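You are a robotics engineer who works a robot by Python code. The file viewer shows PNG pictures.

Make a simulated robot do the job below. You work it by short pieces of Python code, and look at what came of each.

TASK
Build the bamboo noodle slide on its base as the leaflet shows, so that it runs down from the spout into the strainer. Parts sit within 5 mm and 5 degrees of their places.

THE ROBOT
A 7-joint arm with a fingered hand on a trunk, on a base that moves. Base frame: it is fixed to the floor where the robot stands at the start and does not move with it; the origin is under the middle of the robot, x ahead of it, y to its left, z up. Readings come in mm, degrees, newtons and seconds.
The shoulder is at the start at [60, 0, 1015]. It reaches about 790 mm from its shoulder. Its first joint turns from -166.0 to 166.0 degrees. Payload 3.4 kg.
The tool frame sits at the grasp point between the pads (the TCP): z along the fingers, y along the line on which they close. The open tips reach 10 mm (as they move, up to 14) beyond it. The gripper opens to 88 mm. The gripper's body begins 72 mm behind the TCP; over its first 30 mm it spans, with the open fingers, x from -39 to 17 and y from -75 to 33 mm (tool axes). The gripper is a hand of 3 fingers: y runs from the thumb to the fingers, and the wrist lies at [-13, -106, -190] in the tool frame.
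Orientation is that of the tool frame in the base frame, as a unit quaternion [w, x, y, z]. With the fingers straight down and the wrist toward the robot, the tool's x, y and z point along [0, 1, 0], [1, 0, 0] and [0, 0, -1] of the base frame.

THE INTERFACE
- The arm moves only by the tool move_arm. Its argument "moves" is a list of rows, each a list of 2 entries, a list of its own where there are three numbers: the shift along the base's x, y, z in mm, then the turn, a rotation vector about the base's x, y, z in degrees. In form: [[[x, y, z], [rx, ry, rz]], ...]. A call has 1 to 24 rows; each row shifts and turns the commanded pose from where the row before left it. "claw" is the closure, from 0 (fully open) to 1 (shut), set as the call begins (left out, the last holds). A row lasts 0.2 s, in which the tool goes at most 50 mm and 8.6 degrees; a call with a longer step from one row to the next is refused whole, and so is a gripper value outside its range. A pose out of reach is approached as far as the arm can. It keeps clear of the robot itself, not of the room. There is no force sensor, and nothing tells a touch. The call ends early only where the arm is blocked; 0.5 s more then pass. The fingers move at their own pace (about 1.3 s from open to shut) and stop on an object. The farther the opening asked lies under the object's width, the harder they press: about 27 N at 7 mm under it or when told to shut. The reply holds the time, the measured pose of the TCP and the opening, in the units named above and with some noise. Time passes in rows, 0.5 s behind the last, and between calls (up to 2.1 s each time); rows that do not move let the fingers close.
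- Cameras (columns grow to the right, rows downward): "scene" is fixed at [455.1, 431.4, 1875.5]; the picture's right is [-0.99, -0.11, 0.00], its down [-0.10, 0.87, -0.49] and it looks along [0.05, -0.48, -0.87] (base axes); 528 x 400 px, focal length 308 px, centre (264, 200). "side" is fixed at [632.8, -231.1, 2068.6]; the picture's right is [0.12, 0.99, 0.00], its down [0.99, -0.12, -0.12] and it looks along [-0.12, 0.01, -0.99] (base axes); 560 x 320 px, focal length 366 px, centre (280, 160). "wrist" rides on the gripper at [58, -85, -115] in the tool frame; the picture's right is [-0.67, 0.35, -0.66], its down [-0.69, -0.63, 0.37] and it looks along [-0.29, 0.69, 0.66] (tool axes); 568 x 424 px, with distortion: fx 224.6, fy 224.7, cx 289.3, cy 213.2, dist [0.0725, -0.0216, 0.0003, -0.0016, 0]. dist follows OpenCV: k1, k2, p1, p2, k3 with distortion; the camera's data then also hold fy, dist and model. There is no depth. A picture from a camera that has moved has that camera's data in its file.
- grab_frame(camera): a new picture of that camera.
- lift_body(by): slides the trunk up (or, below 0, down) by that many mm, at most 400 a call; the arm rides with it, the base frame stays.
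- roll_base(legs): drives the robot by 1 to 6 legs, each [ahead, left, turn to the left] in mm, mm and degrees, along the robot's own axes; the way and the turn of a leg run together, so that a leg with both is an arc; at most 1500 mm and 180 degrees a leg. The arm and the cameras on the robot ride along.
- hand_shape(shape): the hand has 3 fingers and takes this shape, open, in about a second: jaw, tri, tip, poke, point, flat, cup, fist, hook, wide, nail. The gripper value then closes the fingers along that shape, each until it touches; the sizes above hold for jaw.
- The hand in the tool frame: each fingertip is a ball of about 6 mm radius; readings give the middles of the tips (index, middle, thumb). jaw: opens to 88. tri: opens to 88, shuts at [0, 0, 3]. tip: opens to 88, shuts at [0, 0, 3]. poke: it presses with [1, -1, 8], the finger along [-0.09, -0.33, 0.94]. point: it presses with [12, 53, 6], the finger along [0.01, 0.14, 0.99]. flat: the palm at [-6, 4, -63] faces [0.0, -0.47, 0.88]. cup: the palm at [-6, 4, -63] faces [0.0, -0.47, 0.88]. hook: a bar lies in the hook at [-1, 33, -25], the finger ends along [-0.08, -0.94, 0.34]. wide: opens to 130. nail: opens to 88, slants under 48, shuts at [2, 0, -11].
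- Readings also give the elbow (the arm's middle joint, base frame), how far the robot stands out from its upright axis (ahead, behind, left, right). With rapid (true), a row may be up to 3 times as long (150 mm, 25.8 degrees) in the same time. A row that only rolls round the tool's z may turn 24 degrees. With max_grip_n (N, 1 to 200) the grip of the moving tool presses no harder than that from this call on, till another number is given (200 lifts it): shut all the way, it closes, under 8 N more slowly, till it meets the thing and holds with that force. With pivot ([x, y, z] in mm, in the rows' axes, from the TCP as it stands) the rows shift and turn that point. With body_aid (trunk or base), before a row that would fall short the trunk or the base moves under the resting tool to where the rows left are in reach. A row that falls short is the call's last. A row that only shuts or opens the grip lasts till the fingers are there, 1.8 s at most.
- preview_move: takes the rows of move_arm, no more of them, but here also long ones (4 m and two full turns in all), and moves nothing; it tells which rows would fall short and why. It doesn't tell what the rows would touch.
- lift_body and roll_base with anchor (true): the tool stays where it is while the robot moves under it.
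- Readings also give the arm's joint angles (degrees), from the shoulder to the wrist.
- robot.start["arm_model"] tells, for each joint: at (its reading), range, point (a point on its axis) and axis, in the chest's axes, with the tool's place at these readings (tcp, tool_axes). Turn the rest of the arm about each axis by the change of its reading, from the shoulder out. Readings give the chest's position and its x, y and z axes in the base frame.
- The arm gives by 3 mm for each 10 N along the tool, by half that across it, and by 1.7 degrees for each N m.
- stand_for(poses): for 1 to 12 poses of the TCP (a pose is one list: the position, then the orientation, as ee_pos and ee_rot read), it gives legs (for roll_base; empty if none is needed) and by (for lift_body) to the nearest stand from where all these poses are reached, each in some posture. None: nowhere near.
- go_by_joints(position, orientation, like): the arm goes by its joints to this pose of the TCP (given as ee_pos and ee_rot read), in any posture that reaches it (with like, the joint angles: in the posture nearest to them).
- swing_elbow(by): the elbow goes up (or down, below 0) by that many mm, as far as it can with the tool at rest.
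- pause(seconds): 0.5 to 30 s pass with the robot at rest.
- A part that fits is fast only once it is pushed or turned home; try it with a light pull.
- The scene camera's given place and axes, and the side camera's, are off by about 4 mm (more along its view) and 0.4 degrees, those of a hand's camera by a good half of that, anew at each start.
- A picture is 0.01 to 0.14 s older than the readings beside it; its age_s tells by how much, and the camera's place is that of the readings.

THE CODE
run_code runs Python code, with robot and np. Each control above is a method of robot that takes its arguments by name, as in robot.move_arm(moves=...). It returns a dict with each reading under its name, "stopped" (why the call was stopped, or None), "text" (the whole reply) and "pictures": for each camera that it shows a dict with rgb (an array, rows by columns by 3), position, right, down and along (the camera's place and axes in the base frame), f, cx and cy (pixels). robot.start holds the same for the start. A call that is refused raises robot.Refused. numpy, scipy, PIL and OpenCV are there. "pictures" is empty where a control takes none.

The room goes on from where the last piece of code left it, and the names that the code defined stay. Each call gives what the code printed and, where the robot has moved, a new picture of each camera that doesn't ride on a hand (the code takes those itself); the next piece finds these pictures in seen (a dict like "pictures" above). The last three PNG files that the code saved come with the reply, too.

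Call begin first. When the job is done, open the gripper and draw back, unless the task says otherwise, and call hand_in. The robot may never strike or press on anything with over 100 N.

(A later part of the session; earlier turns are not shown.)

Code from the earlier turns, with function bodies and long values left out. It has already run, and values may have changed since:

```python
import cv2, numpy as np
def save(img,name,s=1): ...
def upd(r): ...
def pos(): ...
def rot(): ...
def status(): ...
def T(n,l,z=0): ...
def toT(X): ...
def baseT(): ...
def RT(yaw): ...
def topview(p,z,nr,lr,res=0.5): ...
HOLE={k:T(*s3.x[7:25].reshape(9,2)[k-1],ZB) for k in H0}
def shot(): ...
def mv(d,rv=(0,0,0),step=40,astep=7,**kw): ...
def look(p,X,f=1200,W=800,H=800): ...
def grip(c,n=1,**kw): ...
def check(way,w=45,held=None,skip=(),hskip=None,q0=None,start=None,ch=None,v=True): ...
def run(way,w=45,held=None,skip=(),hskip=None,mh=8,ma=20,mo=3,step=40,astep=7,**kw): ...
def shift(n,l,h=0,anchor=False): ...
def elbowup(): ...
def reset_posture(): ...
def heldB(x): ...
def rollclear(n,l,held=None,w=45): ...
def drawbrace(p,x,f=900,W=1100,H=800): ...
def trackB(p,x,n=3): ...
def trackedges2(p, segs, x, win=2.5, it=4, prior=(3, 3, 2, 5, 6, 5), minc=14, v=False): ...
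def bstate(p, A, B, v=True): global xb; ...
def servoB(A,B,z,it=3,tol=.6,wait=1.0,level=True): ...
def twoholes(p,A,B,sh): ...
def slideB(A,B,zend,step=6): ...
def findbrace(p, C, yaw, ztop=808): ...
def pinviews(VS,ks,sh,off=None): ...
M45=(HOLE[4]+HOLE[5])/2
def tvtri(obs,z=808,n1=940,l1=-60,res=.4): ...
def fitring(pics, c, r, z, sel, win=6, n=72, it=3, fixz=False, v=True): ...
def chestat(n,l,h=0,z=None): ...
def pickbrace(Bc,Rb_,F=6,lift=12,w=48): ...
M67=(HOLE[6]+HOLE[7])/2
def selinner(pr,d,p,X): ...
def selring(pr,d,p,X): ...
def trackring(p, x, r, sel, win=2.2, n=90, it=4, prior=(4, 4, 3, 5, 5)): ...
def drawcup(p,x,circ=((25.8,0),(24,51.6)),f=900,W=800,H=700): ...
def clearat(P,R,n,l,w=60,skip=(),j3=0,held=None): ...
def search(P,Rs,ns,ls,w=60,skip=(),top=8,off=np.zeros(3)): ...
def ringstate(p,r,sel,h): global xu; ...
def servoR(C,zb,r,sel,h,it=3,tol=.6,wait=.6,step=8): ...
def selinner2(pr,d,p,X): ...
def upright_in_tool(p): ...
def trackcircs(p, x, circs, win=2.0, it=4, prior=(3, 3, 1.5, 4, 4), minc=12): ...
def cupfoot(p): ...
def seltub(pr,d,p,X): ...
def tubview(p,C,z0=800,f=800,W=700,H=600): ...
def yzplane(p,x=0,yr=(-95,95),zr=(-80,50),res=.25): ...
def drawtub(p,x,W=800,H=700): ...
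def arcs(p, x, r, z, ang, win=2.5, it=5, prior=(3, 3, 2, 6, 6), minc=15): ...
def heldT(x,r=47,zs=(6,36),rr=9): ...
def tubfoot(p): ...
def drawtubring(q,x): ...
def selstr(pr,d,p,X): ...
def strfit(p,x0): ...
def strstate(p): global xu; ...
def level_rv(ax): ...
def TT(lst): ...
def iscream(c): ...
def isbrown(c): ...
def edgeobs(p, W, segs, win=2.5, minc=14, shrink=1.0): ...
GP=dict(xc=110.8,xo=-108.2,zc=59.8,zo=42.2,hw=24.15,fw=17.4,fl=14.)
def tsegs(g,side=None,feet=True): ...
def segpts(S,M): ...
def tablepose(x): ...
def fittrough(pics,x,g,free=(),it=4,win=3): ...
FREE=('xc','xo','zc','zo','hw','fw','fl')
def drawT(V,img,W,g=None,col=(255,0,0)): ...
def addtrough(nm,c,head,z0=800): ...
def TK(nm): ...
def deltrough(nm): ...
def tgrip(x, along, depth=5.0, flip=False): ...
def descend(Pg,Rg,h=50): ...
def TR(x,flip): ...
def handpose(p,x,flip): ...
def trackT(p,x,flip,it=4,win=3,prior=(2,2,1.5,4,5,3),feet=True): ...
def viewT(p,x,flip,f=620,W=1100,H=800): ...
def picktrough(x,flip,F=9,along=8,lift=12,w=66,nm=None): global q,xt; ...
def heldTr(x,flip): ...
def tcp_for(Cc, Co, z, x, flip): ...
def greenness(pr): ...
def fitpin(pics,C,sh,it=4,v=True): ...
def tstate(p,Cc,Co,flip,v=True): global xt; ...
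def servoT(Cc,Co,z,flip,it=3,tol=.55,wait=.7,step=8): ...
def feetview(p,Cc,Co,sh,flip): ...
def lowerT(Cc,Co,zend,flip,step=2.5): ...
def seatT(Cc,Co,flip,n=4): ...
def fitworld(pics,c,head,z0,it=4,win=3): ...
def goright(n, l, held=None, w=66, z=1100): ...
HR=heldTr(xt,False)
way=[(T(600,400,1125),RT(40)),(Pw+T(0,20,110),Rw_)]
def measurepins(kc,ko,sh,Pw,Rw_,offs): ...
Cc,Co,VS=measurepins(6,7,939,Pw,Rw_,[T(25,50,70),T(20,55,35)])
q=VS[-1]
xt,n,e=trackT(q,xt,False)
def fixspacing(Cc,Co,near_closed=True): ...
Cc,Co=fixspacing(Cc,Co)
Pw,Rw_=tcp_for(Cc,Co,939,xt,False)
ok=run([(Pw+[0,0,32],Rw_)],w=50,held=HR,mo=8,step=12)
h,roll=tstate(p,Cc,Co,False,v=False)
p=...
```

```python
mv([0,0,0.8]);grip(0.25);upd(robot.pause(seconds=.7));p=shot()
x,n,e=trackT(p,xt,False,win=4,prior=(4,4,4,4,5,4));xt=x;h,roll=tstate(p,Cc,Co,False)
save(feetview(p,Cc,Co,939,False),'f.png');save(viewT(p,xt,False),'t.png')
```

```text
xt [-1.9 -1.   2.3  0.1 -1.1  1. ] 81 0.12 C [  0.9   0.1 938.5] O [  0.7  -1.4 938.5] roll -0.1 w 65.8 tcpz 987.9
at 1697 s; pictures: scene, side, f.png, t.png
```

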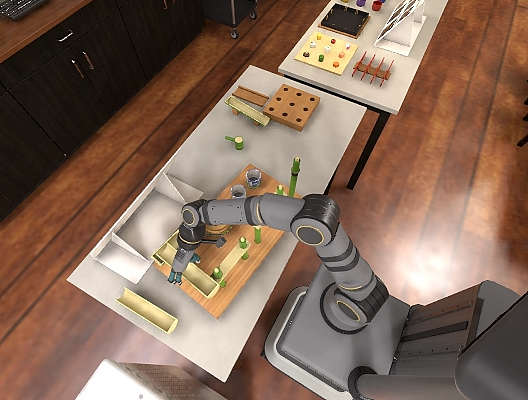

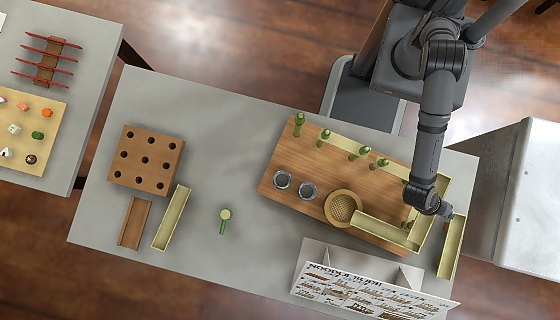

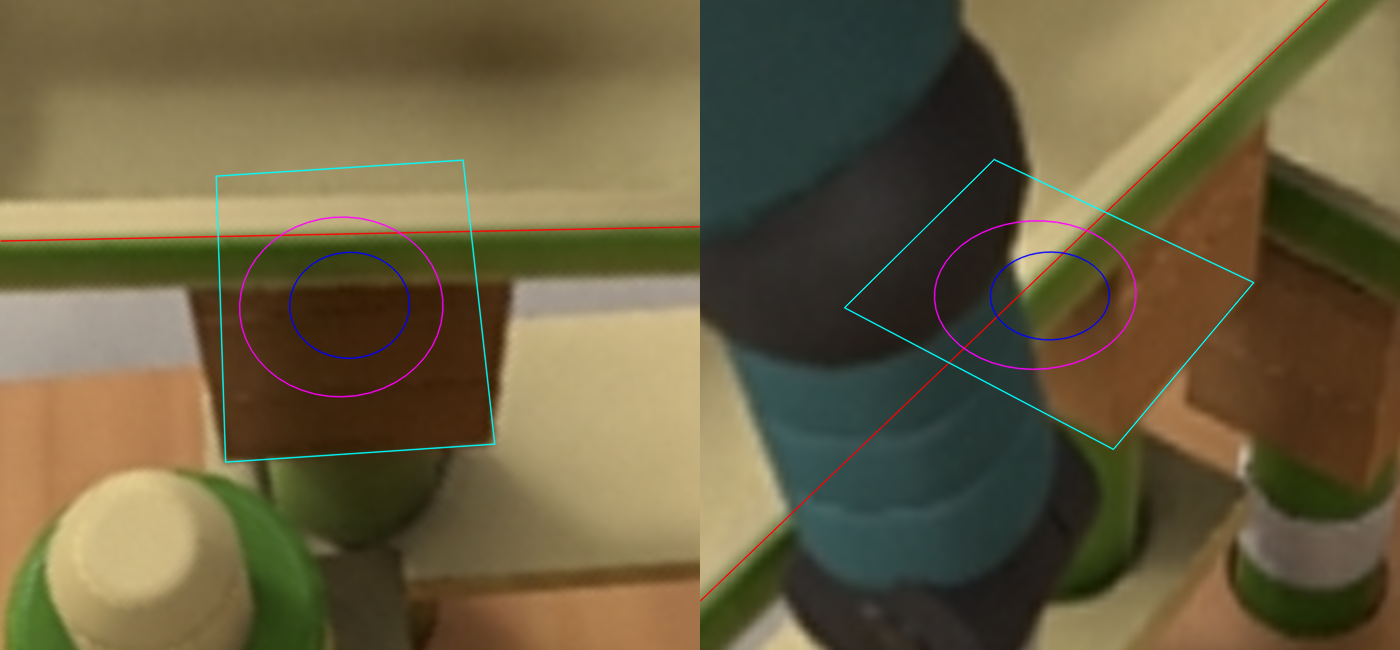

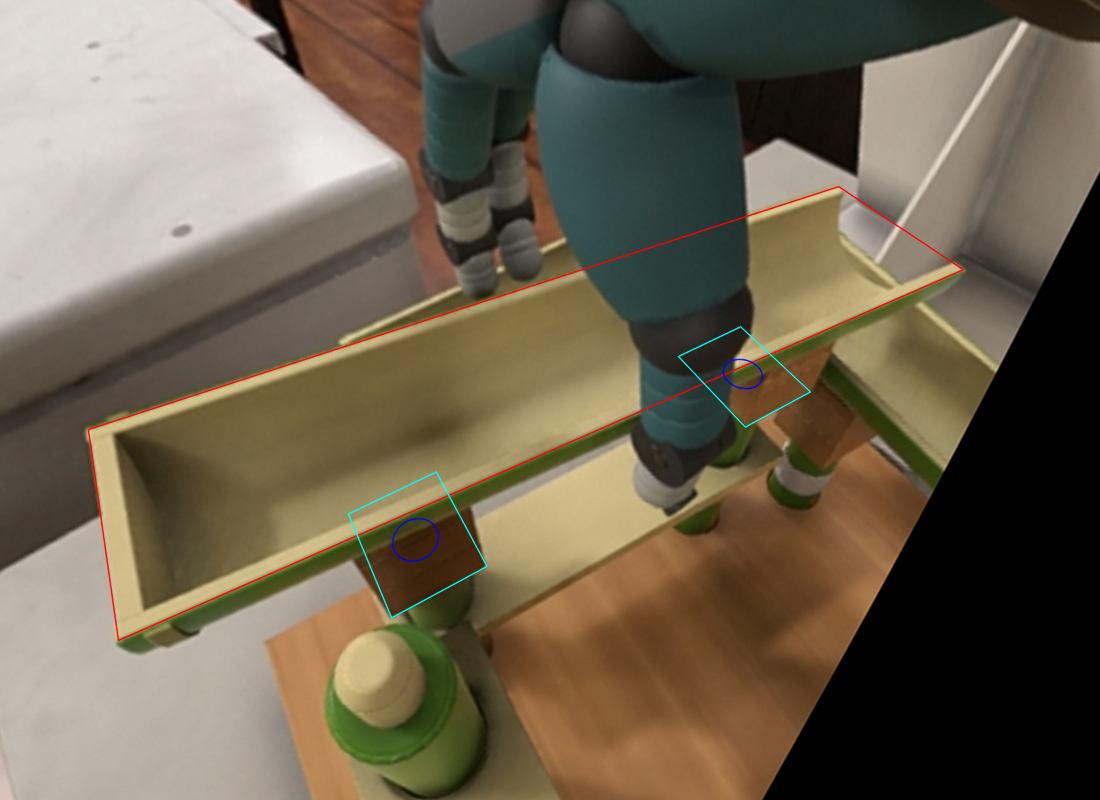

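```python
ok=run([(pos()+[0,0,75],rot())],w=66,step=15,mh=3);TV=[shot()]
addtrough('trY',M67,171.25,938.5)
ok=ok and run([(T(600,500,1080),RT(40)),(T(640,560,1040),RT(10))],w=66,step=25);elbowup()
m=rollclear(100,450,None,66);print(m)
DV=[]
if ok and m[0]>20:
    upd(robot.pause(seconds=.5));DV.append(shot())
    ok=run([(T(630,470,1090),RT(5))],w=66);m=rollclear(100,450,None,66);print(m);shift(100,450)
    for n_,l_,z_,yw_ in [(700,570,1010,5),(660,640,960,10),(640,640,960,-45)]:
        if run([(T(n_,l_,z_),RT(yw_))],w=66,step=30):
            upd(robot.pause(seconds=.5));DV.append(shot())
xD,gD,n,e=fittrough(DV,[705,598,180],GP,win=6);print(xD,n,e)
save(np.hstack([topview(q_,850,(570,850),(530,670),res=.35) for q_ in DV]),'t.png');status()
```

```text
[ 570.1  451.5 1062.1] ik 0.5 hand (47.5, 'redB', 14) arm (148.9, 'blueB', 11) held  [ 14.  28.  26.  84.  27.  63. -85.]
[ 600.  500. 1080.] ik 0.6 hand (62.6, 'trY', 14) arm (191.6, 'blueB', 11) held  [ -4.  19.  15.  92.  16.  37. -35.]
[ 640.  560. 1040.] ik 0.0 hand (69.5, 'trY', 14) arm (186.9, 'trY', 12) held  [-35.  32.  -9.  80. -11.  34.  25.]
(87.0, 'trY', 14)
[ 630.  470. 1090.] ik 0.4 hand (74.7, 'trY', 14) arm (193.9, 'trY', 12) held  [-27.  19.  -9.  89.  -8.  36.  18.]
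(89.2, 'trY', 14)
baseT [ 93.2 452.2  -1.4] hand [ 665.4  603.3 1089.1] [-26.6, 19.6, -8.9, 88.2, -7.6, 36.3, 17.3]
[ 700.  570. 1010.] ik 0.3 hand (64.3, 'leaflet', 11) arm (170.0, 'trY', 12) held  [-19.  30.  -7.  89.  -3.  25.  11.]
[660. 640. 960.] ik 0.4 hand (77.3, 'leaflet', 11) arm (149.9, 'trY', 12) held  [-32.  31. -11.  97.  -8.  16.  20.]
[640. 640. 960.] ik 0.5 hand (87.6, 'trD', 4) arm (155.1, 'trY', 12) held  [-64.  48. -44.  83.  -6.  50.  81.]
[688.6 600.4 180.3] 201 0.32
t 1712.2 pos [834.4, 354.8, 960.0] rot [0.0, 0.979, 0.202, 0.0] w 65.8 j [-63.3, 48.3, -43.7, 81.7, -6.1, 50.0, 80.5] elbow [489.3, 473.0, 1261.3] base [255.7, 384.3, -23.4] trunk [-579.0, 11.0]
at 1712 s; pictures: scene, side, t.png
```

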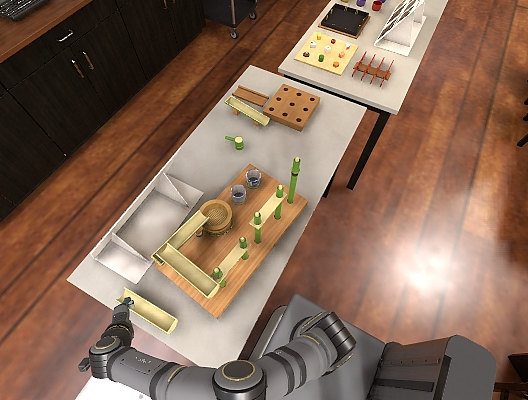

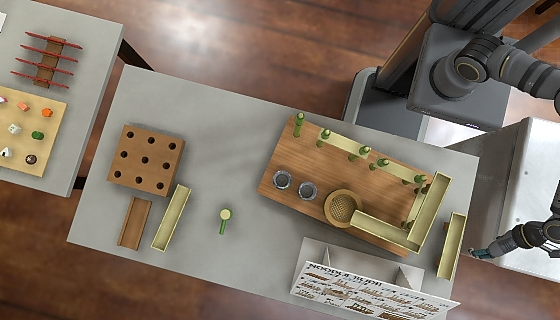

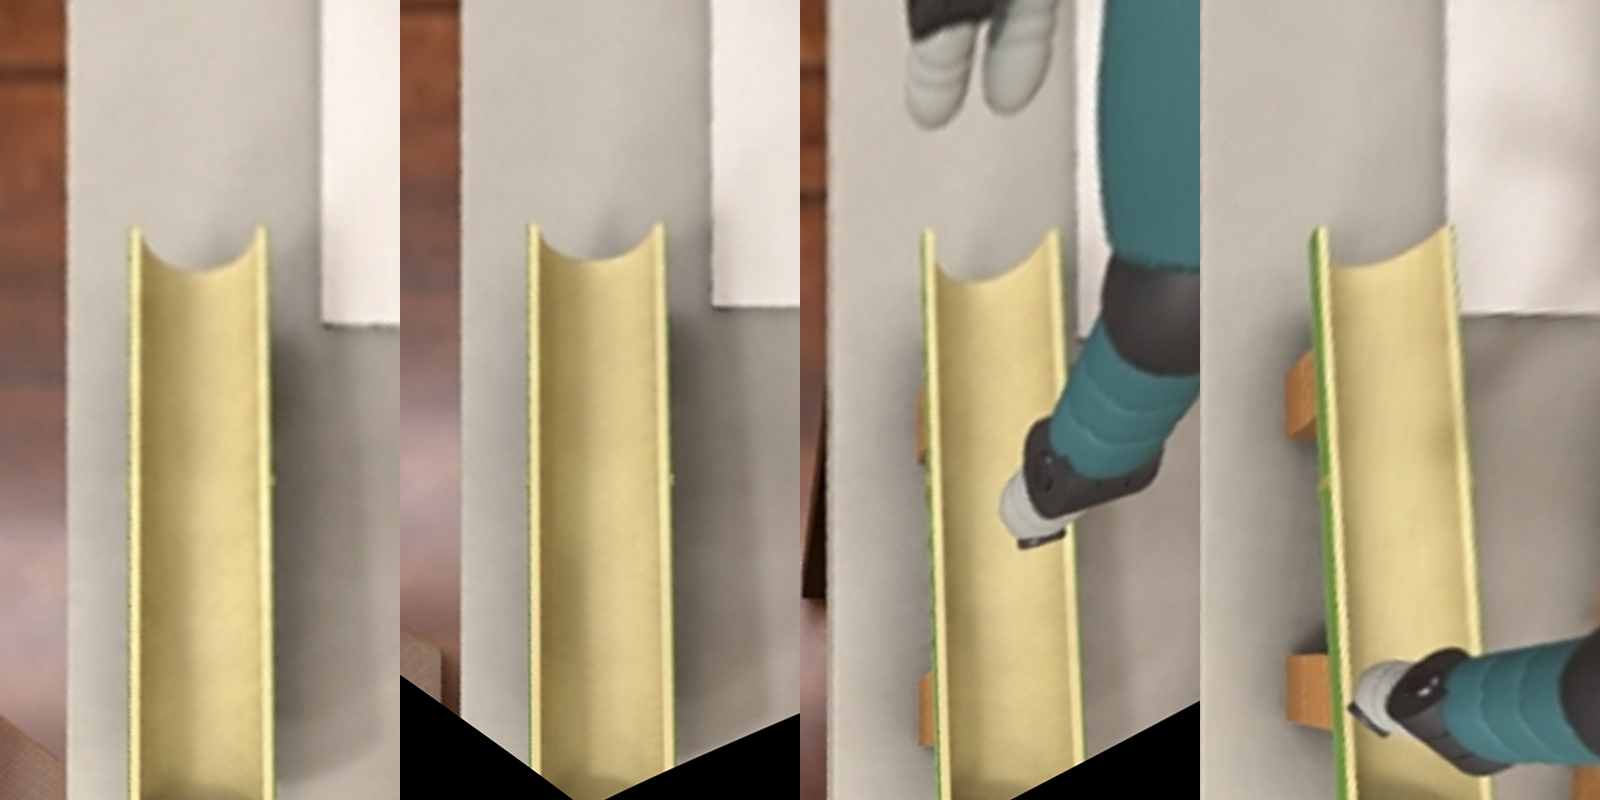

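```python
xD,gD,n,e=fittrough(DV,[664,600.4,180.3],GP,win=4);print(xD,n,e)
x_,gD,n,e=fittrough(DV,xD,GP,FREE);print(x_,{k:round(float(v),2) for k,v in gD.items()},n,e)
ims=[]
for i in (0,3):
    V=look(DV[i],T(xD[0],xD[1],840),f=3*np.linalg.norm(DV[i]['position']-T(xD[0],xD[1],840)),W=750,H=750);ims.append(drawT(V,np.ascontiguousarray(V['rgb']),tablepose(xD)))
save(np.hstack(ims),'t.png')
addtrough('trD',T(*xD[:2]),xD[2])
Pg,Rg=tgrip(xD,8,flip=True);b=baseT()
print(clearat(Pg,Rg,b[0],b[1],66,TK('trD')+('table',)),clearat(Pg,Rg,130,450,66,TK('trD')+('table',)))
o=check([(Pg+[0,0,110],Rg),(Pg+[0,0,50],Rg),(Pg,Rg)],w=66,skip=TK('trD'))
```

```text
[667.4 600.  180.3] 285 0.17
[667.5 600.  180.3] {'xc': 109.25, 'xo': -108.92, 'zc': 61.26, 'zo': 41.51, 'hw': 24.14, 'fw': 17.34, 'fl': 13.77} 285 0.16
(np.float64(3.515571301265078e-13), (73.2, 'board', 11), (119.2, 'trY', 5), array([-27.2,  74.1,   0. ,  41.6, -32.7,  84.2, 126.2])) (np.float64(2.5579538487363607e-13), (73.2, 'board', 11), (142.5, 'freezer', 12), array([-29.2,  63.8,   0. ,  61.1, -32.7,  77.3, 132.7]))
[660.6 599.4 959.8] ik 0.6 hand (74.2, 'trY', 11) arm (187.8, 'trY', 5) held  [-46.  67. -46.  45.   6.  89. 107.]
[660.6 599.4 899.8] ik 0.2 hand (67.1, 'trW', 8) arm (166.4, 'trY', 5) held  [-46.  73. -44.  47.   8.  84. 110.]
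[660.6 599.4 849.8] ik 0.4 hand (38.8, 'table', 0) arm (142.6, 'freezer', 12) held  [-45.  79. -43.  44.   9.  81. 113.]
at 1712 s; pictures: t.png
```

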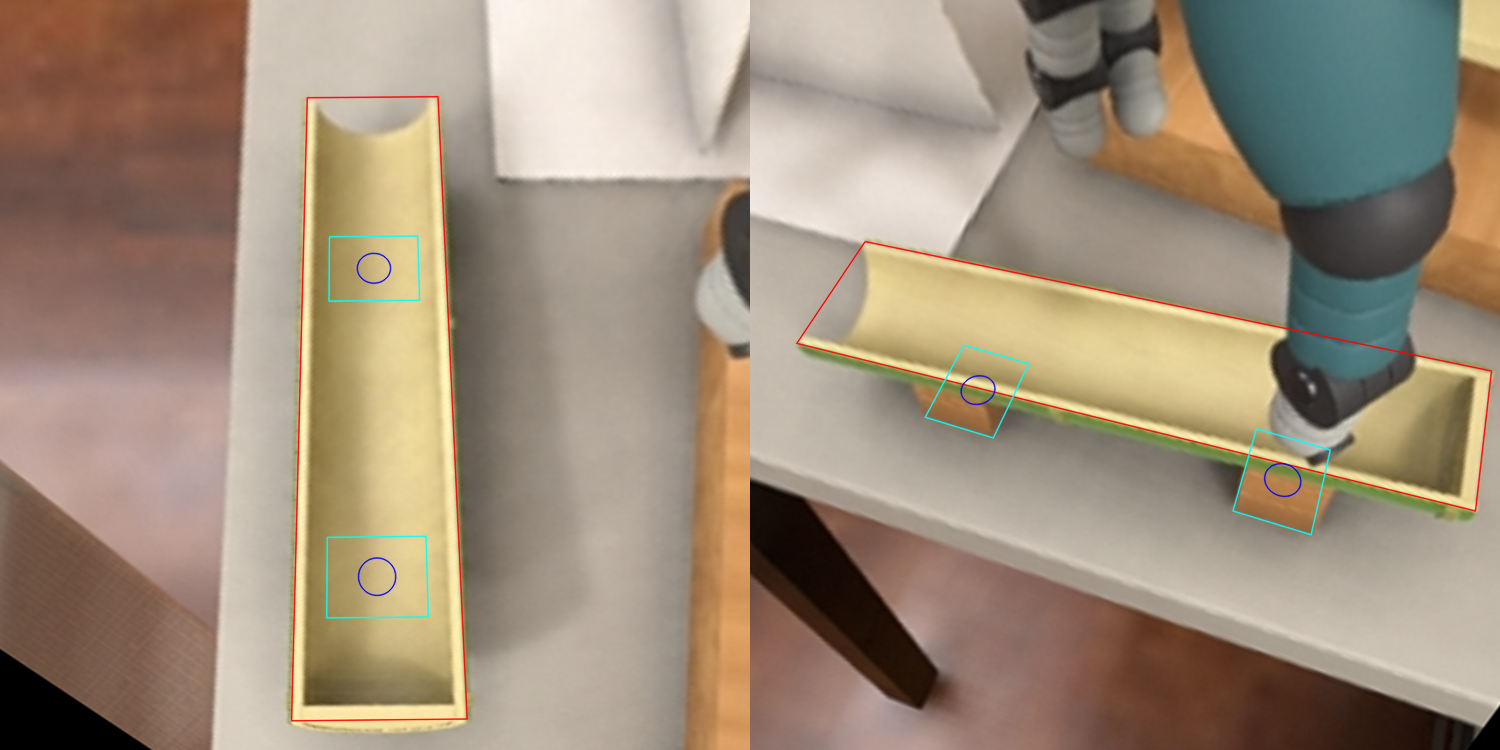

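```python
ok=run([(Pg+[0,0,110],Rg)],w=66,step=25);elbowup()
ok=ok and picktrough(xD,True,nm='trD');print(ok)
save(viewT(q,xt,True),'t.png');status()
```

```text
[660.6 599.4 959.8] ik 0.6 hand (74.2, 'trY', 11) arm (187.8, 'trY', 5) held  [-46.  67. -46.  45.   6.  89. 107.]
elbow [-36.8, 62.7, -19.4, 44.0, -16.3, 90.6, 115.8]
[660.6 599.4 899.8] ik 0.4 hand (38.0, 'trD', 4) arm (159.7, 'trY', 5) held  [-37.  67. -19.  47. -16.  84. 119.]
[660.6 599.4 849.8] ik 0.4 hand (38.8, 'table', 0) arm (134.1, 'trY', 5) held  [-36.  74. -18.  44. -15.  81. 121.]
at grip [-0.4  0.3 -0.3] [ 0.1  0.  -0.1]
expected [-0.8 -0.2  2.5 -0.   0.1 -0.1]
[-1.4 -0.   1.8  0.   0.6  0.1] 85 0.14 42.8 [[4.9, 27.8, 3.5], [-9.0, 27.0, 3.1], [0.0, -27.8, 2.2]]
[-1.2  0.1  1.9  0.   1.1  0.5] 86 0.12 42.2
[-1.3  0.1  1.8  0.   1.2  0.4] 79 0.12 42.2
True
t 1725.7 pos [834.9, 307.9, 861.9] rot [0.0, 0.982, -0.189, -0.001] w 42.2 j [-36.3, 73.0, -18.6, 43.5, -15.0, 82.2, 120.7] elbow [565.9, 405.0, 1151.2] base [255.7, 384.3, -23.4] trunk [-579.0, 11.0]
at 1726 s; pictures: scene, side, t.png
```

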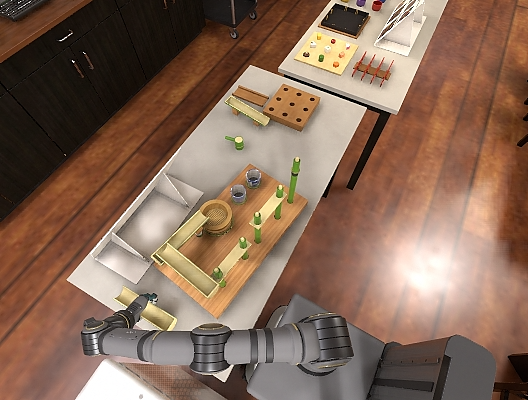

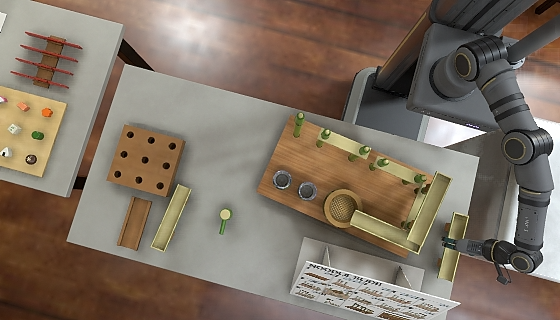

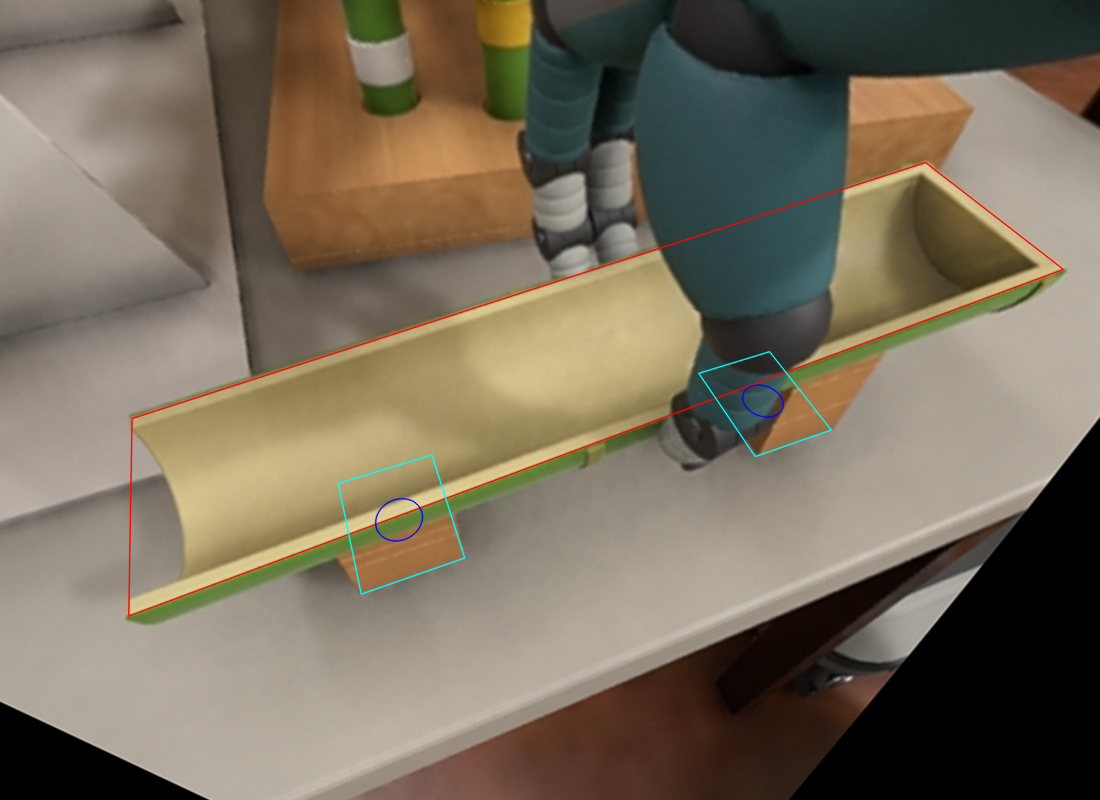

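```python
deltrough('trD');HR=heldTr(xt,True);p0=toT(pos())
ok=run([(T(p0[0],p0[1],900),rot())],w=50,held=HR,mh=2,mo=2,step=12)
ok=ok and run([(T(600,600,1010),rot()),(T(575,580,1110),RT(-80)),(T(590,520,1130),RT(-40)),(T(610,470,1130),RT(-8))],w=50,held=HR,step=20,astep=4)
elbowup()
q=shot();xt,n,e=trackT(q,xt,True,win=4);print(xt,n,e,q['w'])
m=rollclear(-70,370,HR,50);print(m)
ok=ok and m[0]>20 and shift(-70,370)
upd(robot.pause(seconds=1));q=shot();xt,n,e=trackT(q,xt,True,win=4);print(xt,n,e,q['w'])
Pw,Rw_=tcp_for(HOLE[4],HOLE[5],991,xt,True)
o=check([(Pw+[0,0,70],Rw_),(Pw,Rw_)],w=66,held=HR,hskip=('redA','redB'))
if ok:
    Cc,Co,VS=measurepins(4,5,991,Pw,Rw_,[T(55,-10,80),T(55,-20,42)])
    q=VS[-1];xt,n,e=trackT(q,xt,True);print(xt,n,e);save(viewT(q,xt,True),'t.png');status()
```

```text
[658.8 598.2 900. ] ik 0.3 hand (70.0, 'table', 0) arm (152.3, 'trY', 5) held (30.0, 'table', 55) [-37.  67. -19.  48. -15.  84. 119.]
[ 600.  600. 1010.] ik 0.5 hand (75.1, 'trW', 8) arm (174.4, 'trY', 5) held (63.2, 'table', 55) [-43.  43. -18.  69. -20.  87. 121.]
[ 575.  580. 1110.] ik 0.3 hand (88.1, 'trY', 4) arm (250.8, 'trY', 10) held (84.7, 'trY', 57) [-46.  26. -19.  77. -27.  90. 110.]
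[ 590.  520. 1130.] ik 0.5 hand (125.6, 'trY', 4) arm (266.6, 'trY', 0) held (78.9, 'trY', 57) [-40.   5. -19.  99. -35.  60.  74.]
[ 610.  470. 1130.] ik 0.0 hand (129.1, 'trY', 14) arm (264.4, 'redB', 12) held (85.6, 'trY', 55) [-31.   1. -26. 104. -11.  39.  18.]
[-0.9 -0.2  1.4  0.   1.4  0.3] 91 0.15 42.2
(76.4, 'redB', 98)
baseT [-68.6 367.4  -1.6] hand [ 447.   387.7 1129. ] [-29.0, 1.6, -24.4, 103.5, -9.6, 39.2, 17.1]
[-0.9 -0.4  1.3  0.2  1.3 -0.2] 79 0.1 42.5
[ 486.3  345.6 1109.2] ik 0.5 hand (104.2, 'redA', 4) arm (232.5, 'blueB', 12) held (42.4, 'blueB', 50) [-23.  11. -26.  97.   0.  36.   6.]
[ 486.3  345.6 1039.2] ik 0.5 hand (50.5, 'redA', 4) arm (176.8, 'blueB', 12) held (9.6, 'blueB', 50) [-22.  16. -25. 104.   3.  24.   4.]
[ 541.3  335.6 1119.2] ik 0.6 hand (111.2, 'redB', 0) arm (225.9, 'blueB', 12) held (61.9, 'blueB', 50) [-16.  24. -24.  78.   8.  42.  -0.]
[ 541.3  325.6 1081.2] ik 0.0 hand (75.7, 'redA', 14) arm (187.7, 'blueB', 12) held (37.6, 'blueB', 48) [-14.  25. -22.  84.  10.  36.  -2.]
pin off [0.38, -0.59] 26 0.15
pin off [0.65, -0.26] 31 0.1
pin off [0.44, -0.82] 26 0.21
pin off [0.67, -0.53] 31 0.13
pin off [0.41, -0.73] 51 0.18
pin off [0.68, -0.42] 62 0.18
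spacing 120.30285509950184
[-0.8 -0.2  1.   0.1  1.7  0.5] 93 0.12
t 1744.2 pos [624.8, 98.0, 1081.2] rot [0.01, 0.869, 0.494, -0.009] w 42.5 j [-13.7, 25.4, -22.1, 83.3, 9.8, 35.6, -2.3] elbow [265.4, 309.1, 1327.3] base [74.2, 366.5, -23.6] trunk [-580.0, 10.0]
at 1744 s; pictures: scene, side, pins.png, t.png
```

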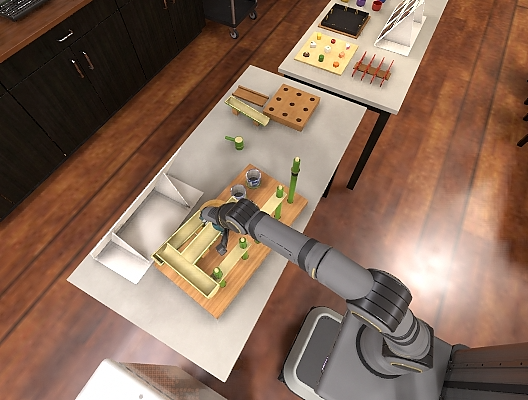

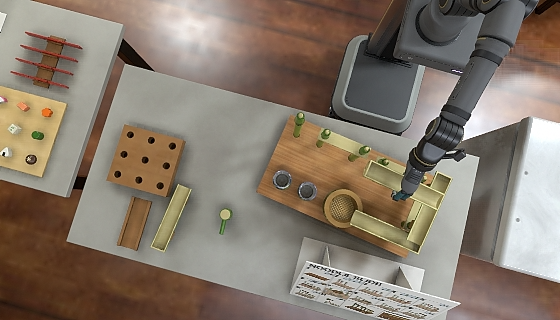

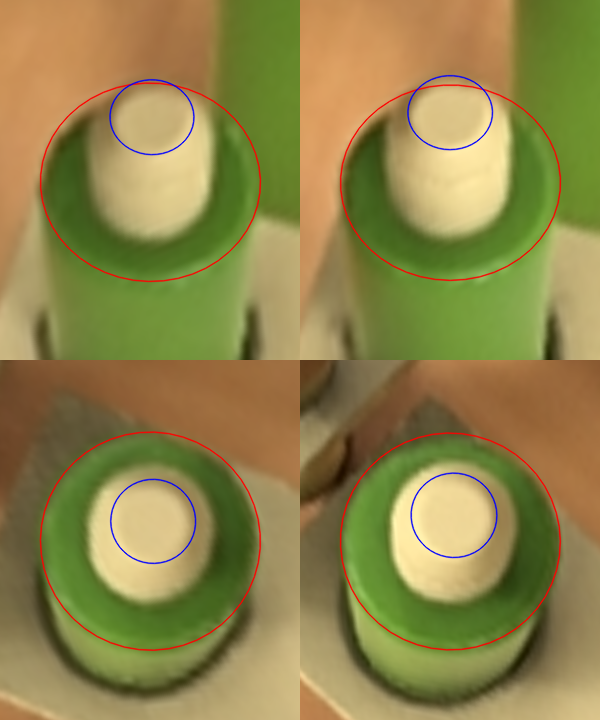

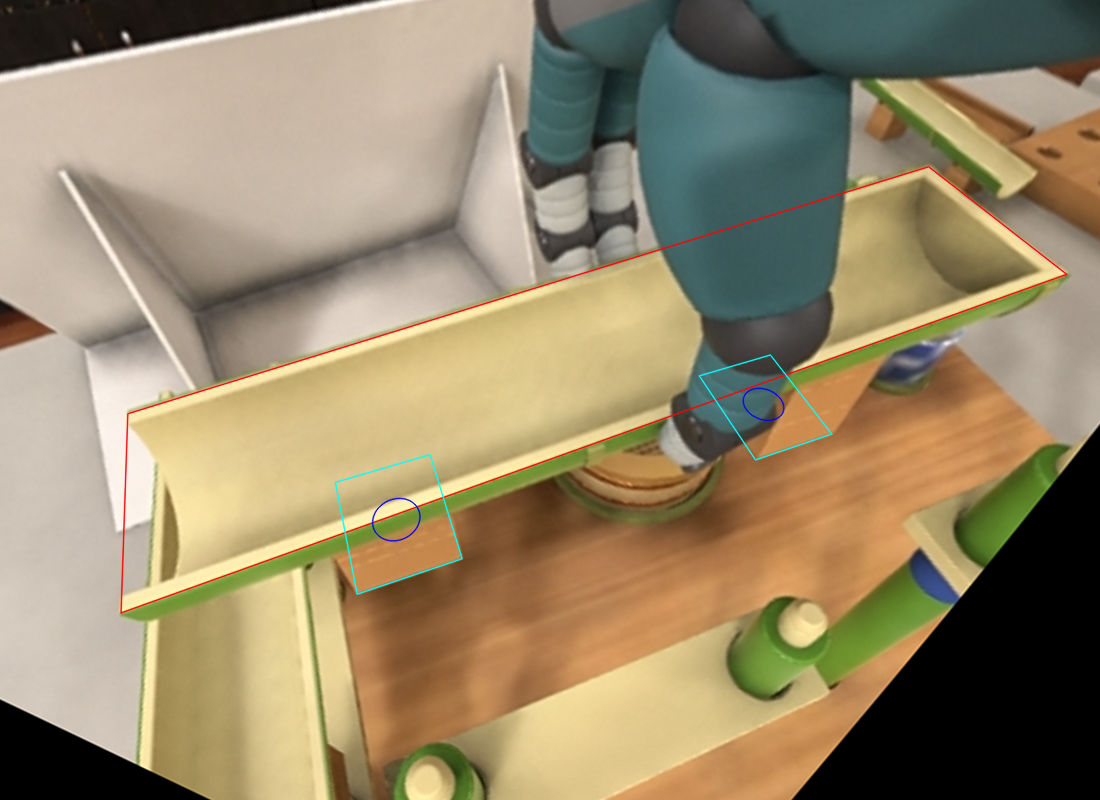

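```python
Cc,Co=fixspacing(Cc,Co,near_closed=False)
Pw,Rw_=tcp_for(Cc,Co,991,xt,True)
ok=run([(Pw+T(25,0,38),Rw_),(Pw+[0,0,32],Rw_)],w=50,held=HR,mo=8,step=12)
if ok:
    p=servoT(Cc,Co,1009,True,it=4)
    save(feetview(p,Cc,Co,991,True),'f.png')
```

```text
[ 511.7  345.1 1077. ] ik 0.0 hand (74.0, 'redA', 14) arm (192.4, 'blueB', 12) held (20.7, 'redB', 63) [-20.  19. -24.  93.   5.  32.   2.]
[ 486.7  345.1 1071. ] ik 0.0 hand (69.2, 'redA', 4) arm (201.0, 'blueB', 12) held (13.6, 'redB', 59) [-22.  14. -26. 101.   2.  30.   4.]
xt [-1.2 -0.4  0.5  0.   2.2  0.3] 77 0.16 C [   0.    -1.  1023.3] O [  -1.4   -0.7 1023.7] roll -0.2 w 41.8 tcpz 1071.0
xt [-0.8 -0.1  0.9  0.7  0.4  0.8] 81 0.12 C [   0.     0.2 1011.3] O [   1.4   -0.1 1006.8] roll -0.6 w 41.8 tcpz 1057.2
xt [-0.9 -0.1  0.9  0.7  0.4  0.7] 74 0.08 C [  -0.1   -0.6 1009. ] O [   0.1   -0.6 1008.2] roll 0.1 w 41.8 tcpz 1056.5
xt [-1.  -0.2  0.7  0.6  0.5  0.6] 77 0.15 C [   0.5   -0.6 1009.4] O [   0.5   -0.6 1009.7] roll -0.1 w 41.8 tcpz 1057.3
xt [-1.1 -0.2  0.7  0.6  0.6  0.5] 77 0.14 C [   0.1    1.2 1008.6] O [  -0.2    1.2 1009. ] roll -0.2 w 41.8 tcpz 1056.4
at 1753 s; pictures: scene, side, f.png
```

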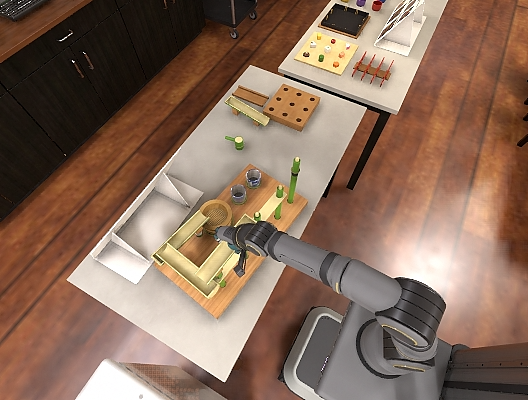

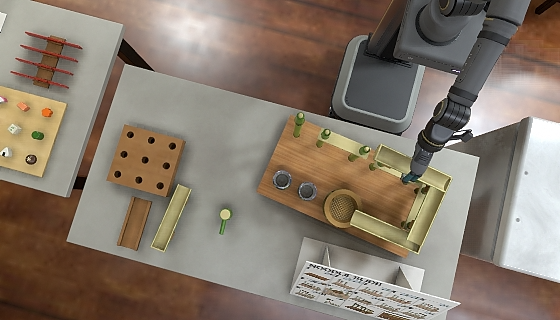

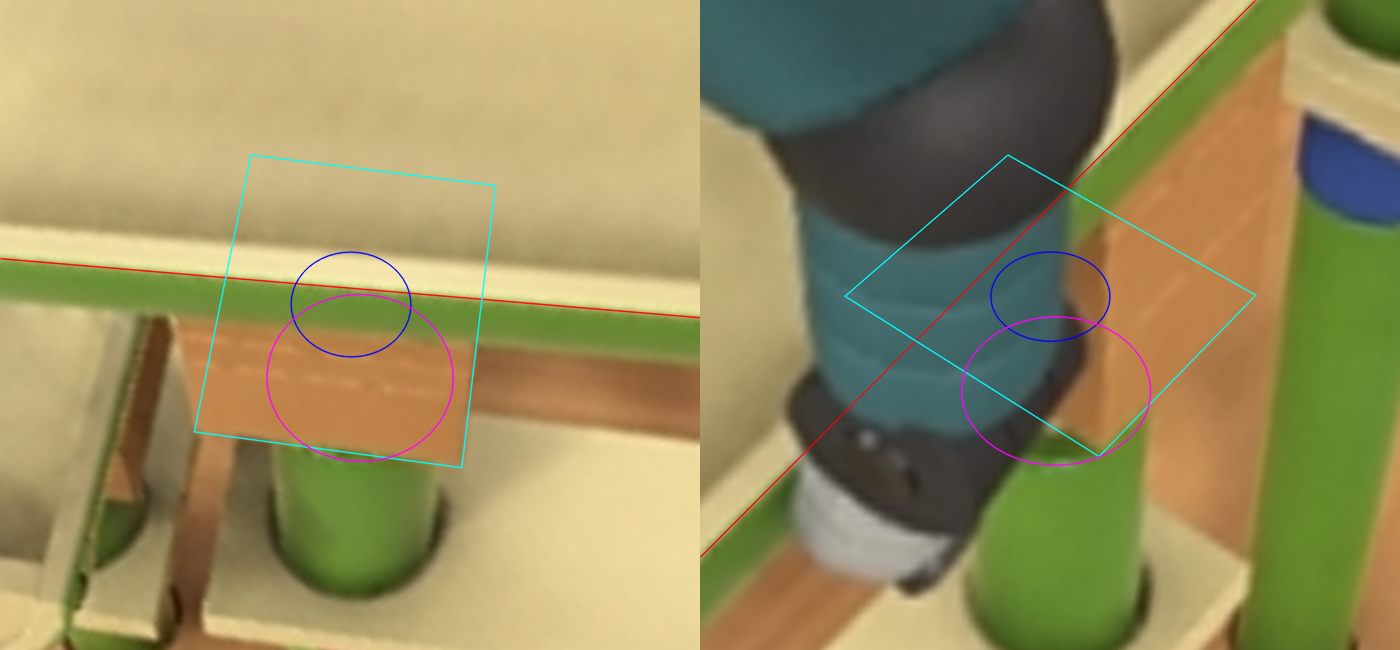

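```python
mv(T(0,-0.9,-1));p=shot();h,roll=tstate(p,Cc,Co,True)
p=lowerT(Cc,Co,991,True)
h,roll=tstate(p,Cc,Co,True,v=False)
if h[:,2].max()<993: p=seatT(Cc,Co,True)
save(feetview(p,Cc,Co,991,True),'f.png')
```

```text
xt [-1.  -0.2  0.6  0.7  0.6  0.6] 78 0.14 C [  -0.8    0.  1007.8] O [  -1.     0.  1008.1] roll -0.3 w 41.8 tcpz 1055.5
xt [-1.  -0.2  0.7  0.7  0.6  0.5] 78 0.15 C [   0.6    0.8 1005.7] O [   0.5    0.8 1006.1] roll -0.2 w 41.8 tcpz 1053.5
xt [-0.9 -0.   1.   0.7  0.3  0.8] 77 0.09 C [  -0.2   -1.  1002.9] O [   0.1   -1.1 1002.7] roll -0.3 w 41.8 tcpz 1050.8
xt [-0.8 -0.   1.   0.7  0.3  0.8] 77 0.12 C [  -0.1    0.2 1000.9] O [   0.2    0.1 1000.6] roll -0.3 w 41.8 tcpz 1048.8
xt [-0.9 -0.2  0.8  0.7  0.4  0.7] 78 0.13 C [ -0.7   0.1 998.1] O [ -0.5   0.1 998.2] roll -0.3 w 41.8 tcpz 1045.9
xt [-0.8 -0.1  1.   0.7  0.4  0.7] 76 0.13 C [  0.   -0.4 995.4] O [  0.2  -0.4 995.5] roll -0.3 w 41.8 tcpz 1043.5
xt [-0.7 -0.3  0.5  0.6  0.8  0.6] 77 0.12 C [  0.2  -0.2 993.2] O [  0.   -0.2 994. ] roll -0.3 w 41.8 tcpz 1041.0
xt [-0.6 -0.4  0.3  0.7  0.7  0.6] 77 0.16 C [  0.6   0.7 991. ] O [  0.5   0.7 991.7] roll -0.2 w 41.4 tcpz 1038.6
xt [-0.5 -0.5 -0.3  0.6  1.   0.5] 77 0.21 C [  0.4   1.3 989.8] O [  0.2   1.3 991.1] roll -0.1 w 41.3 tcpz 1037.0
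xt [-0.4 -0.4 -2.1  0.8  1.2  0.5] 71 0.19 C [ -0.5   0.3 990.1] O [ -0.8   0.3 991.7] roll -0.3 w 41.1 tcpz 1035.7
at 1759 s; pictures: scene, side, f.png
```

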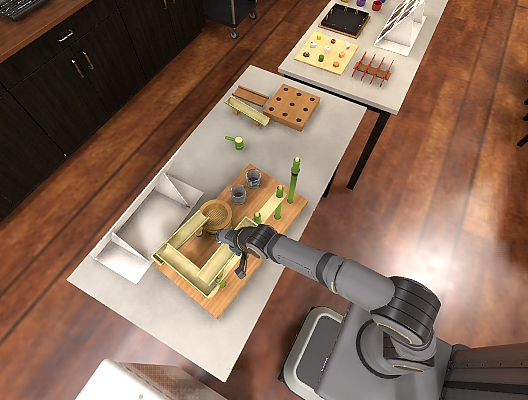

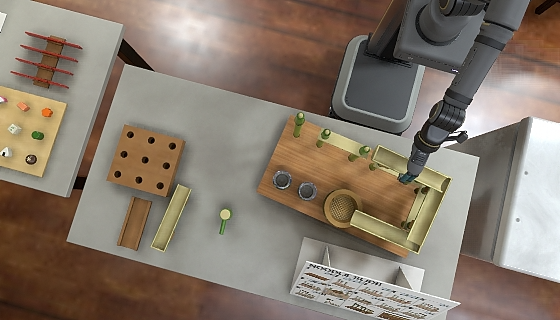

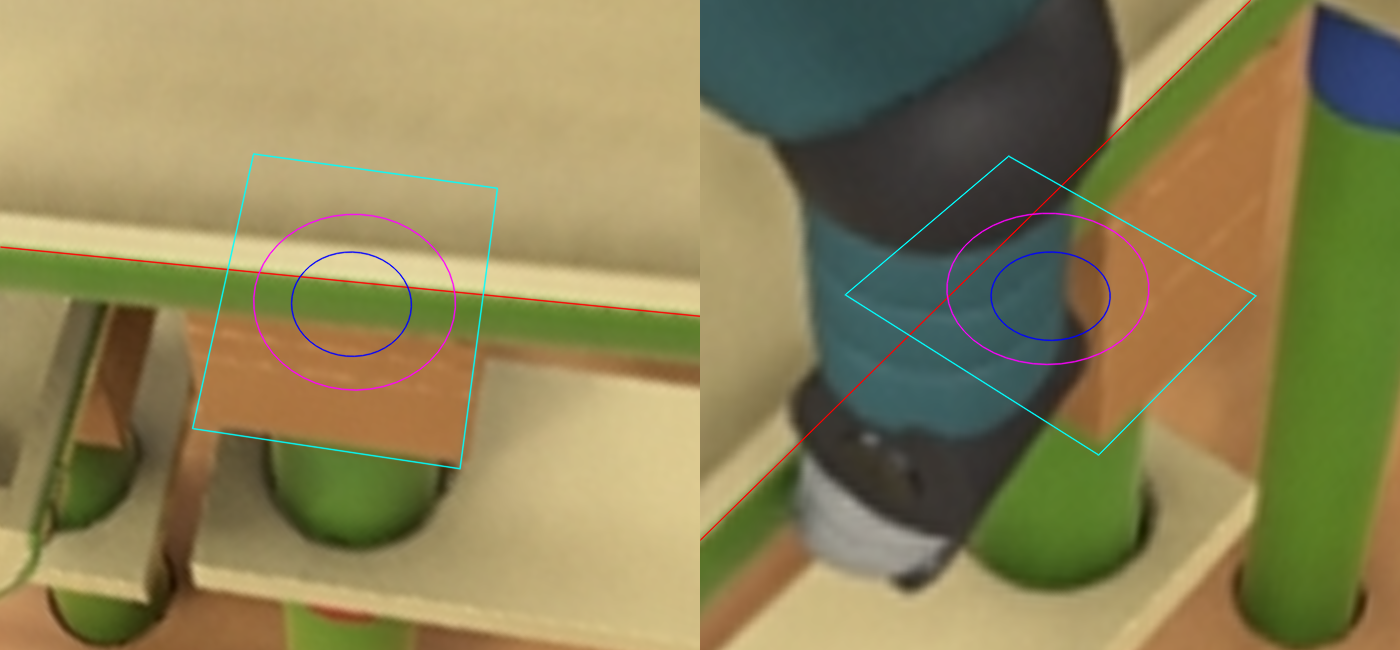

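```python
mv([0,0,1.5]);grip(0.25);upd(robot.pause(seconds=.7));p=shot()
xt,n,e=trackT(p,xt,True,win=4,prior=(4,4,4,4,5,4));h,roll=tstate(p,Cc,Co,True);save(viewT(p,xt,True),'r.png')
ok=run([(pos()+[0,0,75],rot())],w=66,step=15,mh=3)
addtrough('trR',M45,-98.75,991)
ok=ok and run([(T(520,360,1160),RT(0))],w=66,step=25);elbowup()
for nn,ll in ((-50,-250),(125,-300)):
    m=rollclear(nn,ll,None,66);print(m)
    ok=ok and m[0]>20 and shift(nn,ll)
CVv=[]
for n_,l_,z_,yw_ in [(790,-340,1010,0),(810,-270,950,0),(770,-380,960,0)]:
    if ok and run([(T(n_,l_,z_),RT(yw_))],w=66,step=30):
        upd(robot.pause(seconds=.5));CVv.append(shot())
save(np.hstack([topview(q_,836,(660,960),(-420,-240),res=.375) for q_ in CVv]),'t.png');status()
```

```text
xt [-0.2 -0.6 -0.1  0.5  1.1  0.5] 77 0.16 C [ -0.6   1.1 990.1] O [ -0.9   1.1 991.6] roll -0.1 w 66.0 tcpz 1037.7
[ 486.   345.5 1112.2] ik 0.4 hand (58.6, 'redA', 4) arm (184.3, 'blueB', 12) held  [-21.  11. -25.  97.   2.  36.   3.]
[ 520.  360. 1160.] ik 0.0 hand (75.4, 'trR', 14) arm (229.5, 'trR', 12) held  [-15.  18. -20.  78.  12.  48.  -9.]
elbow [-14.6, 17.8, -20.2, 78.5, 11.2, 47.9, -8.8]
(57.6, 'black', 14)
baseT [ -45.7 -250.9   -1.9] hand [ 538.  -262.  1161.2] [-14.6, 17.8, -20.2, 78.5, 11.2, 47.9, -8.8]
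(241.9, 'black', 30)
baseT [ 124.9 -298.4   -1.4] hand [ 708.8 -309.3 1159.6] [-14.6, 17.8, -20.2, 78.5, 11.2, 47.9, -8.8]
[ 790. -340. 1010.] ik 0.4 hand (141.7, 'trC', 0) arm (284.7, 'table', 0) held  [ -4.  43. -14.  68.  22.  34. -19.]
[ 810. -270.  950.] ik 0.4 hand (85.4, 'trC', 4) arm (241.6, 'black', 5) held  [-13.  53. -16.  63.  20.  29.  -9.]
[ 770. -380.  960.] ik 0.5 hand (81.8, 'trC', 4) arm (241.7, 'trC', 12) held  [  5.  43.  -6.  76.  23.  25. -28.]
t 1777.0 pos [571.9, -640.9, 958.9] rot [0.001, 0.83, 0.557, 0.001] w 66.1 j [5.6, 43.7, -5.4, 75.8, 22.8, 25.3, -27.2] elbow [233.7, -446.8, 1271.0] base [3.9, -323.5, -23.4] trunk [-580.0, 10.0]
at 1777 s; pictures: scene, side, r.png, t.png
```

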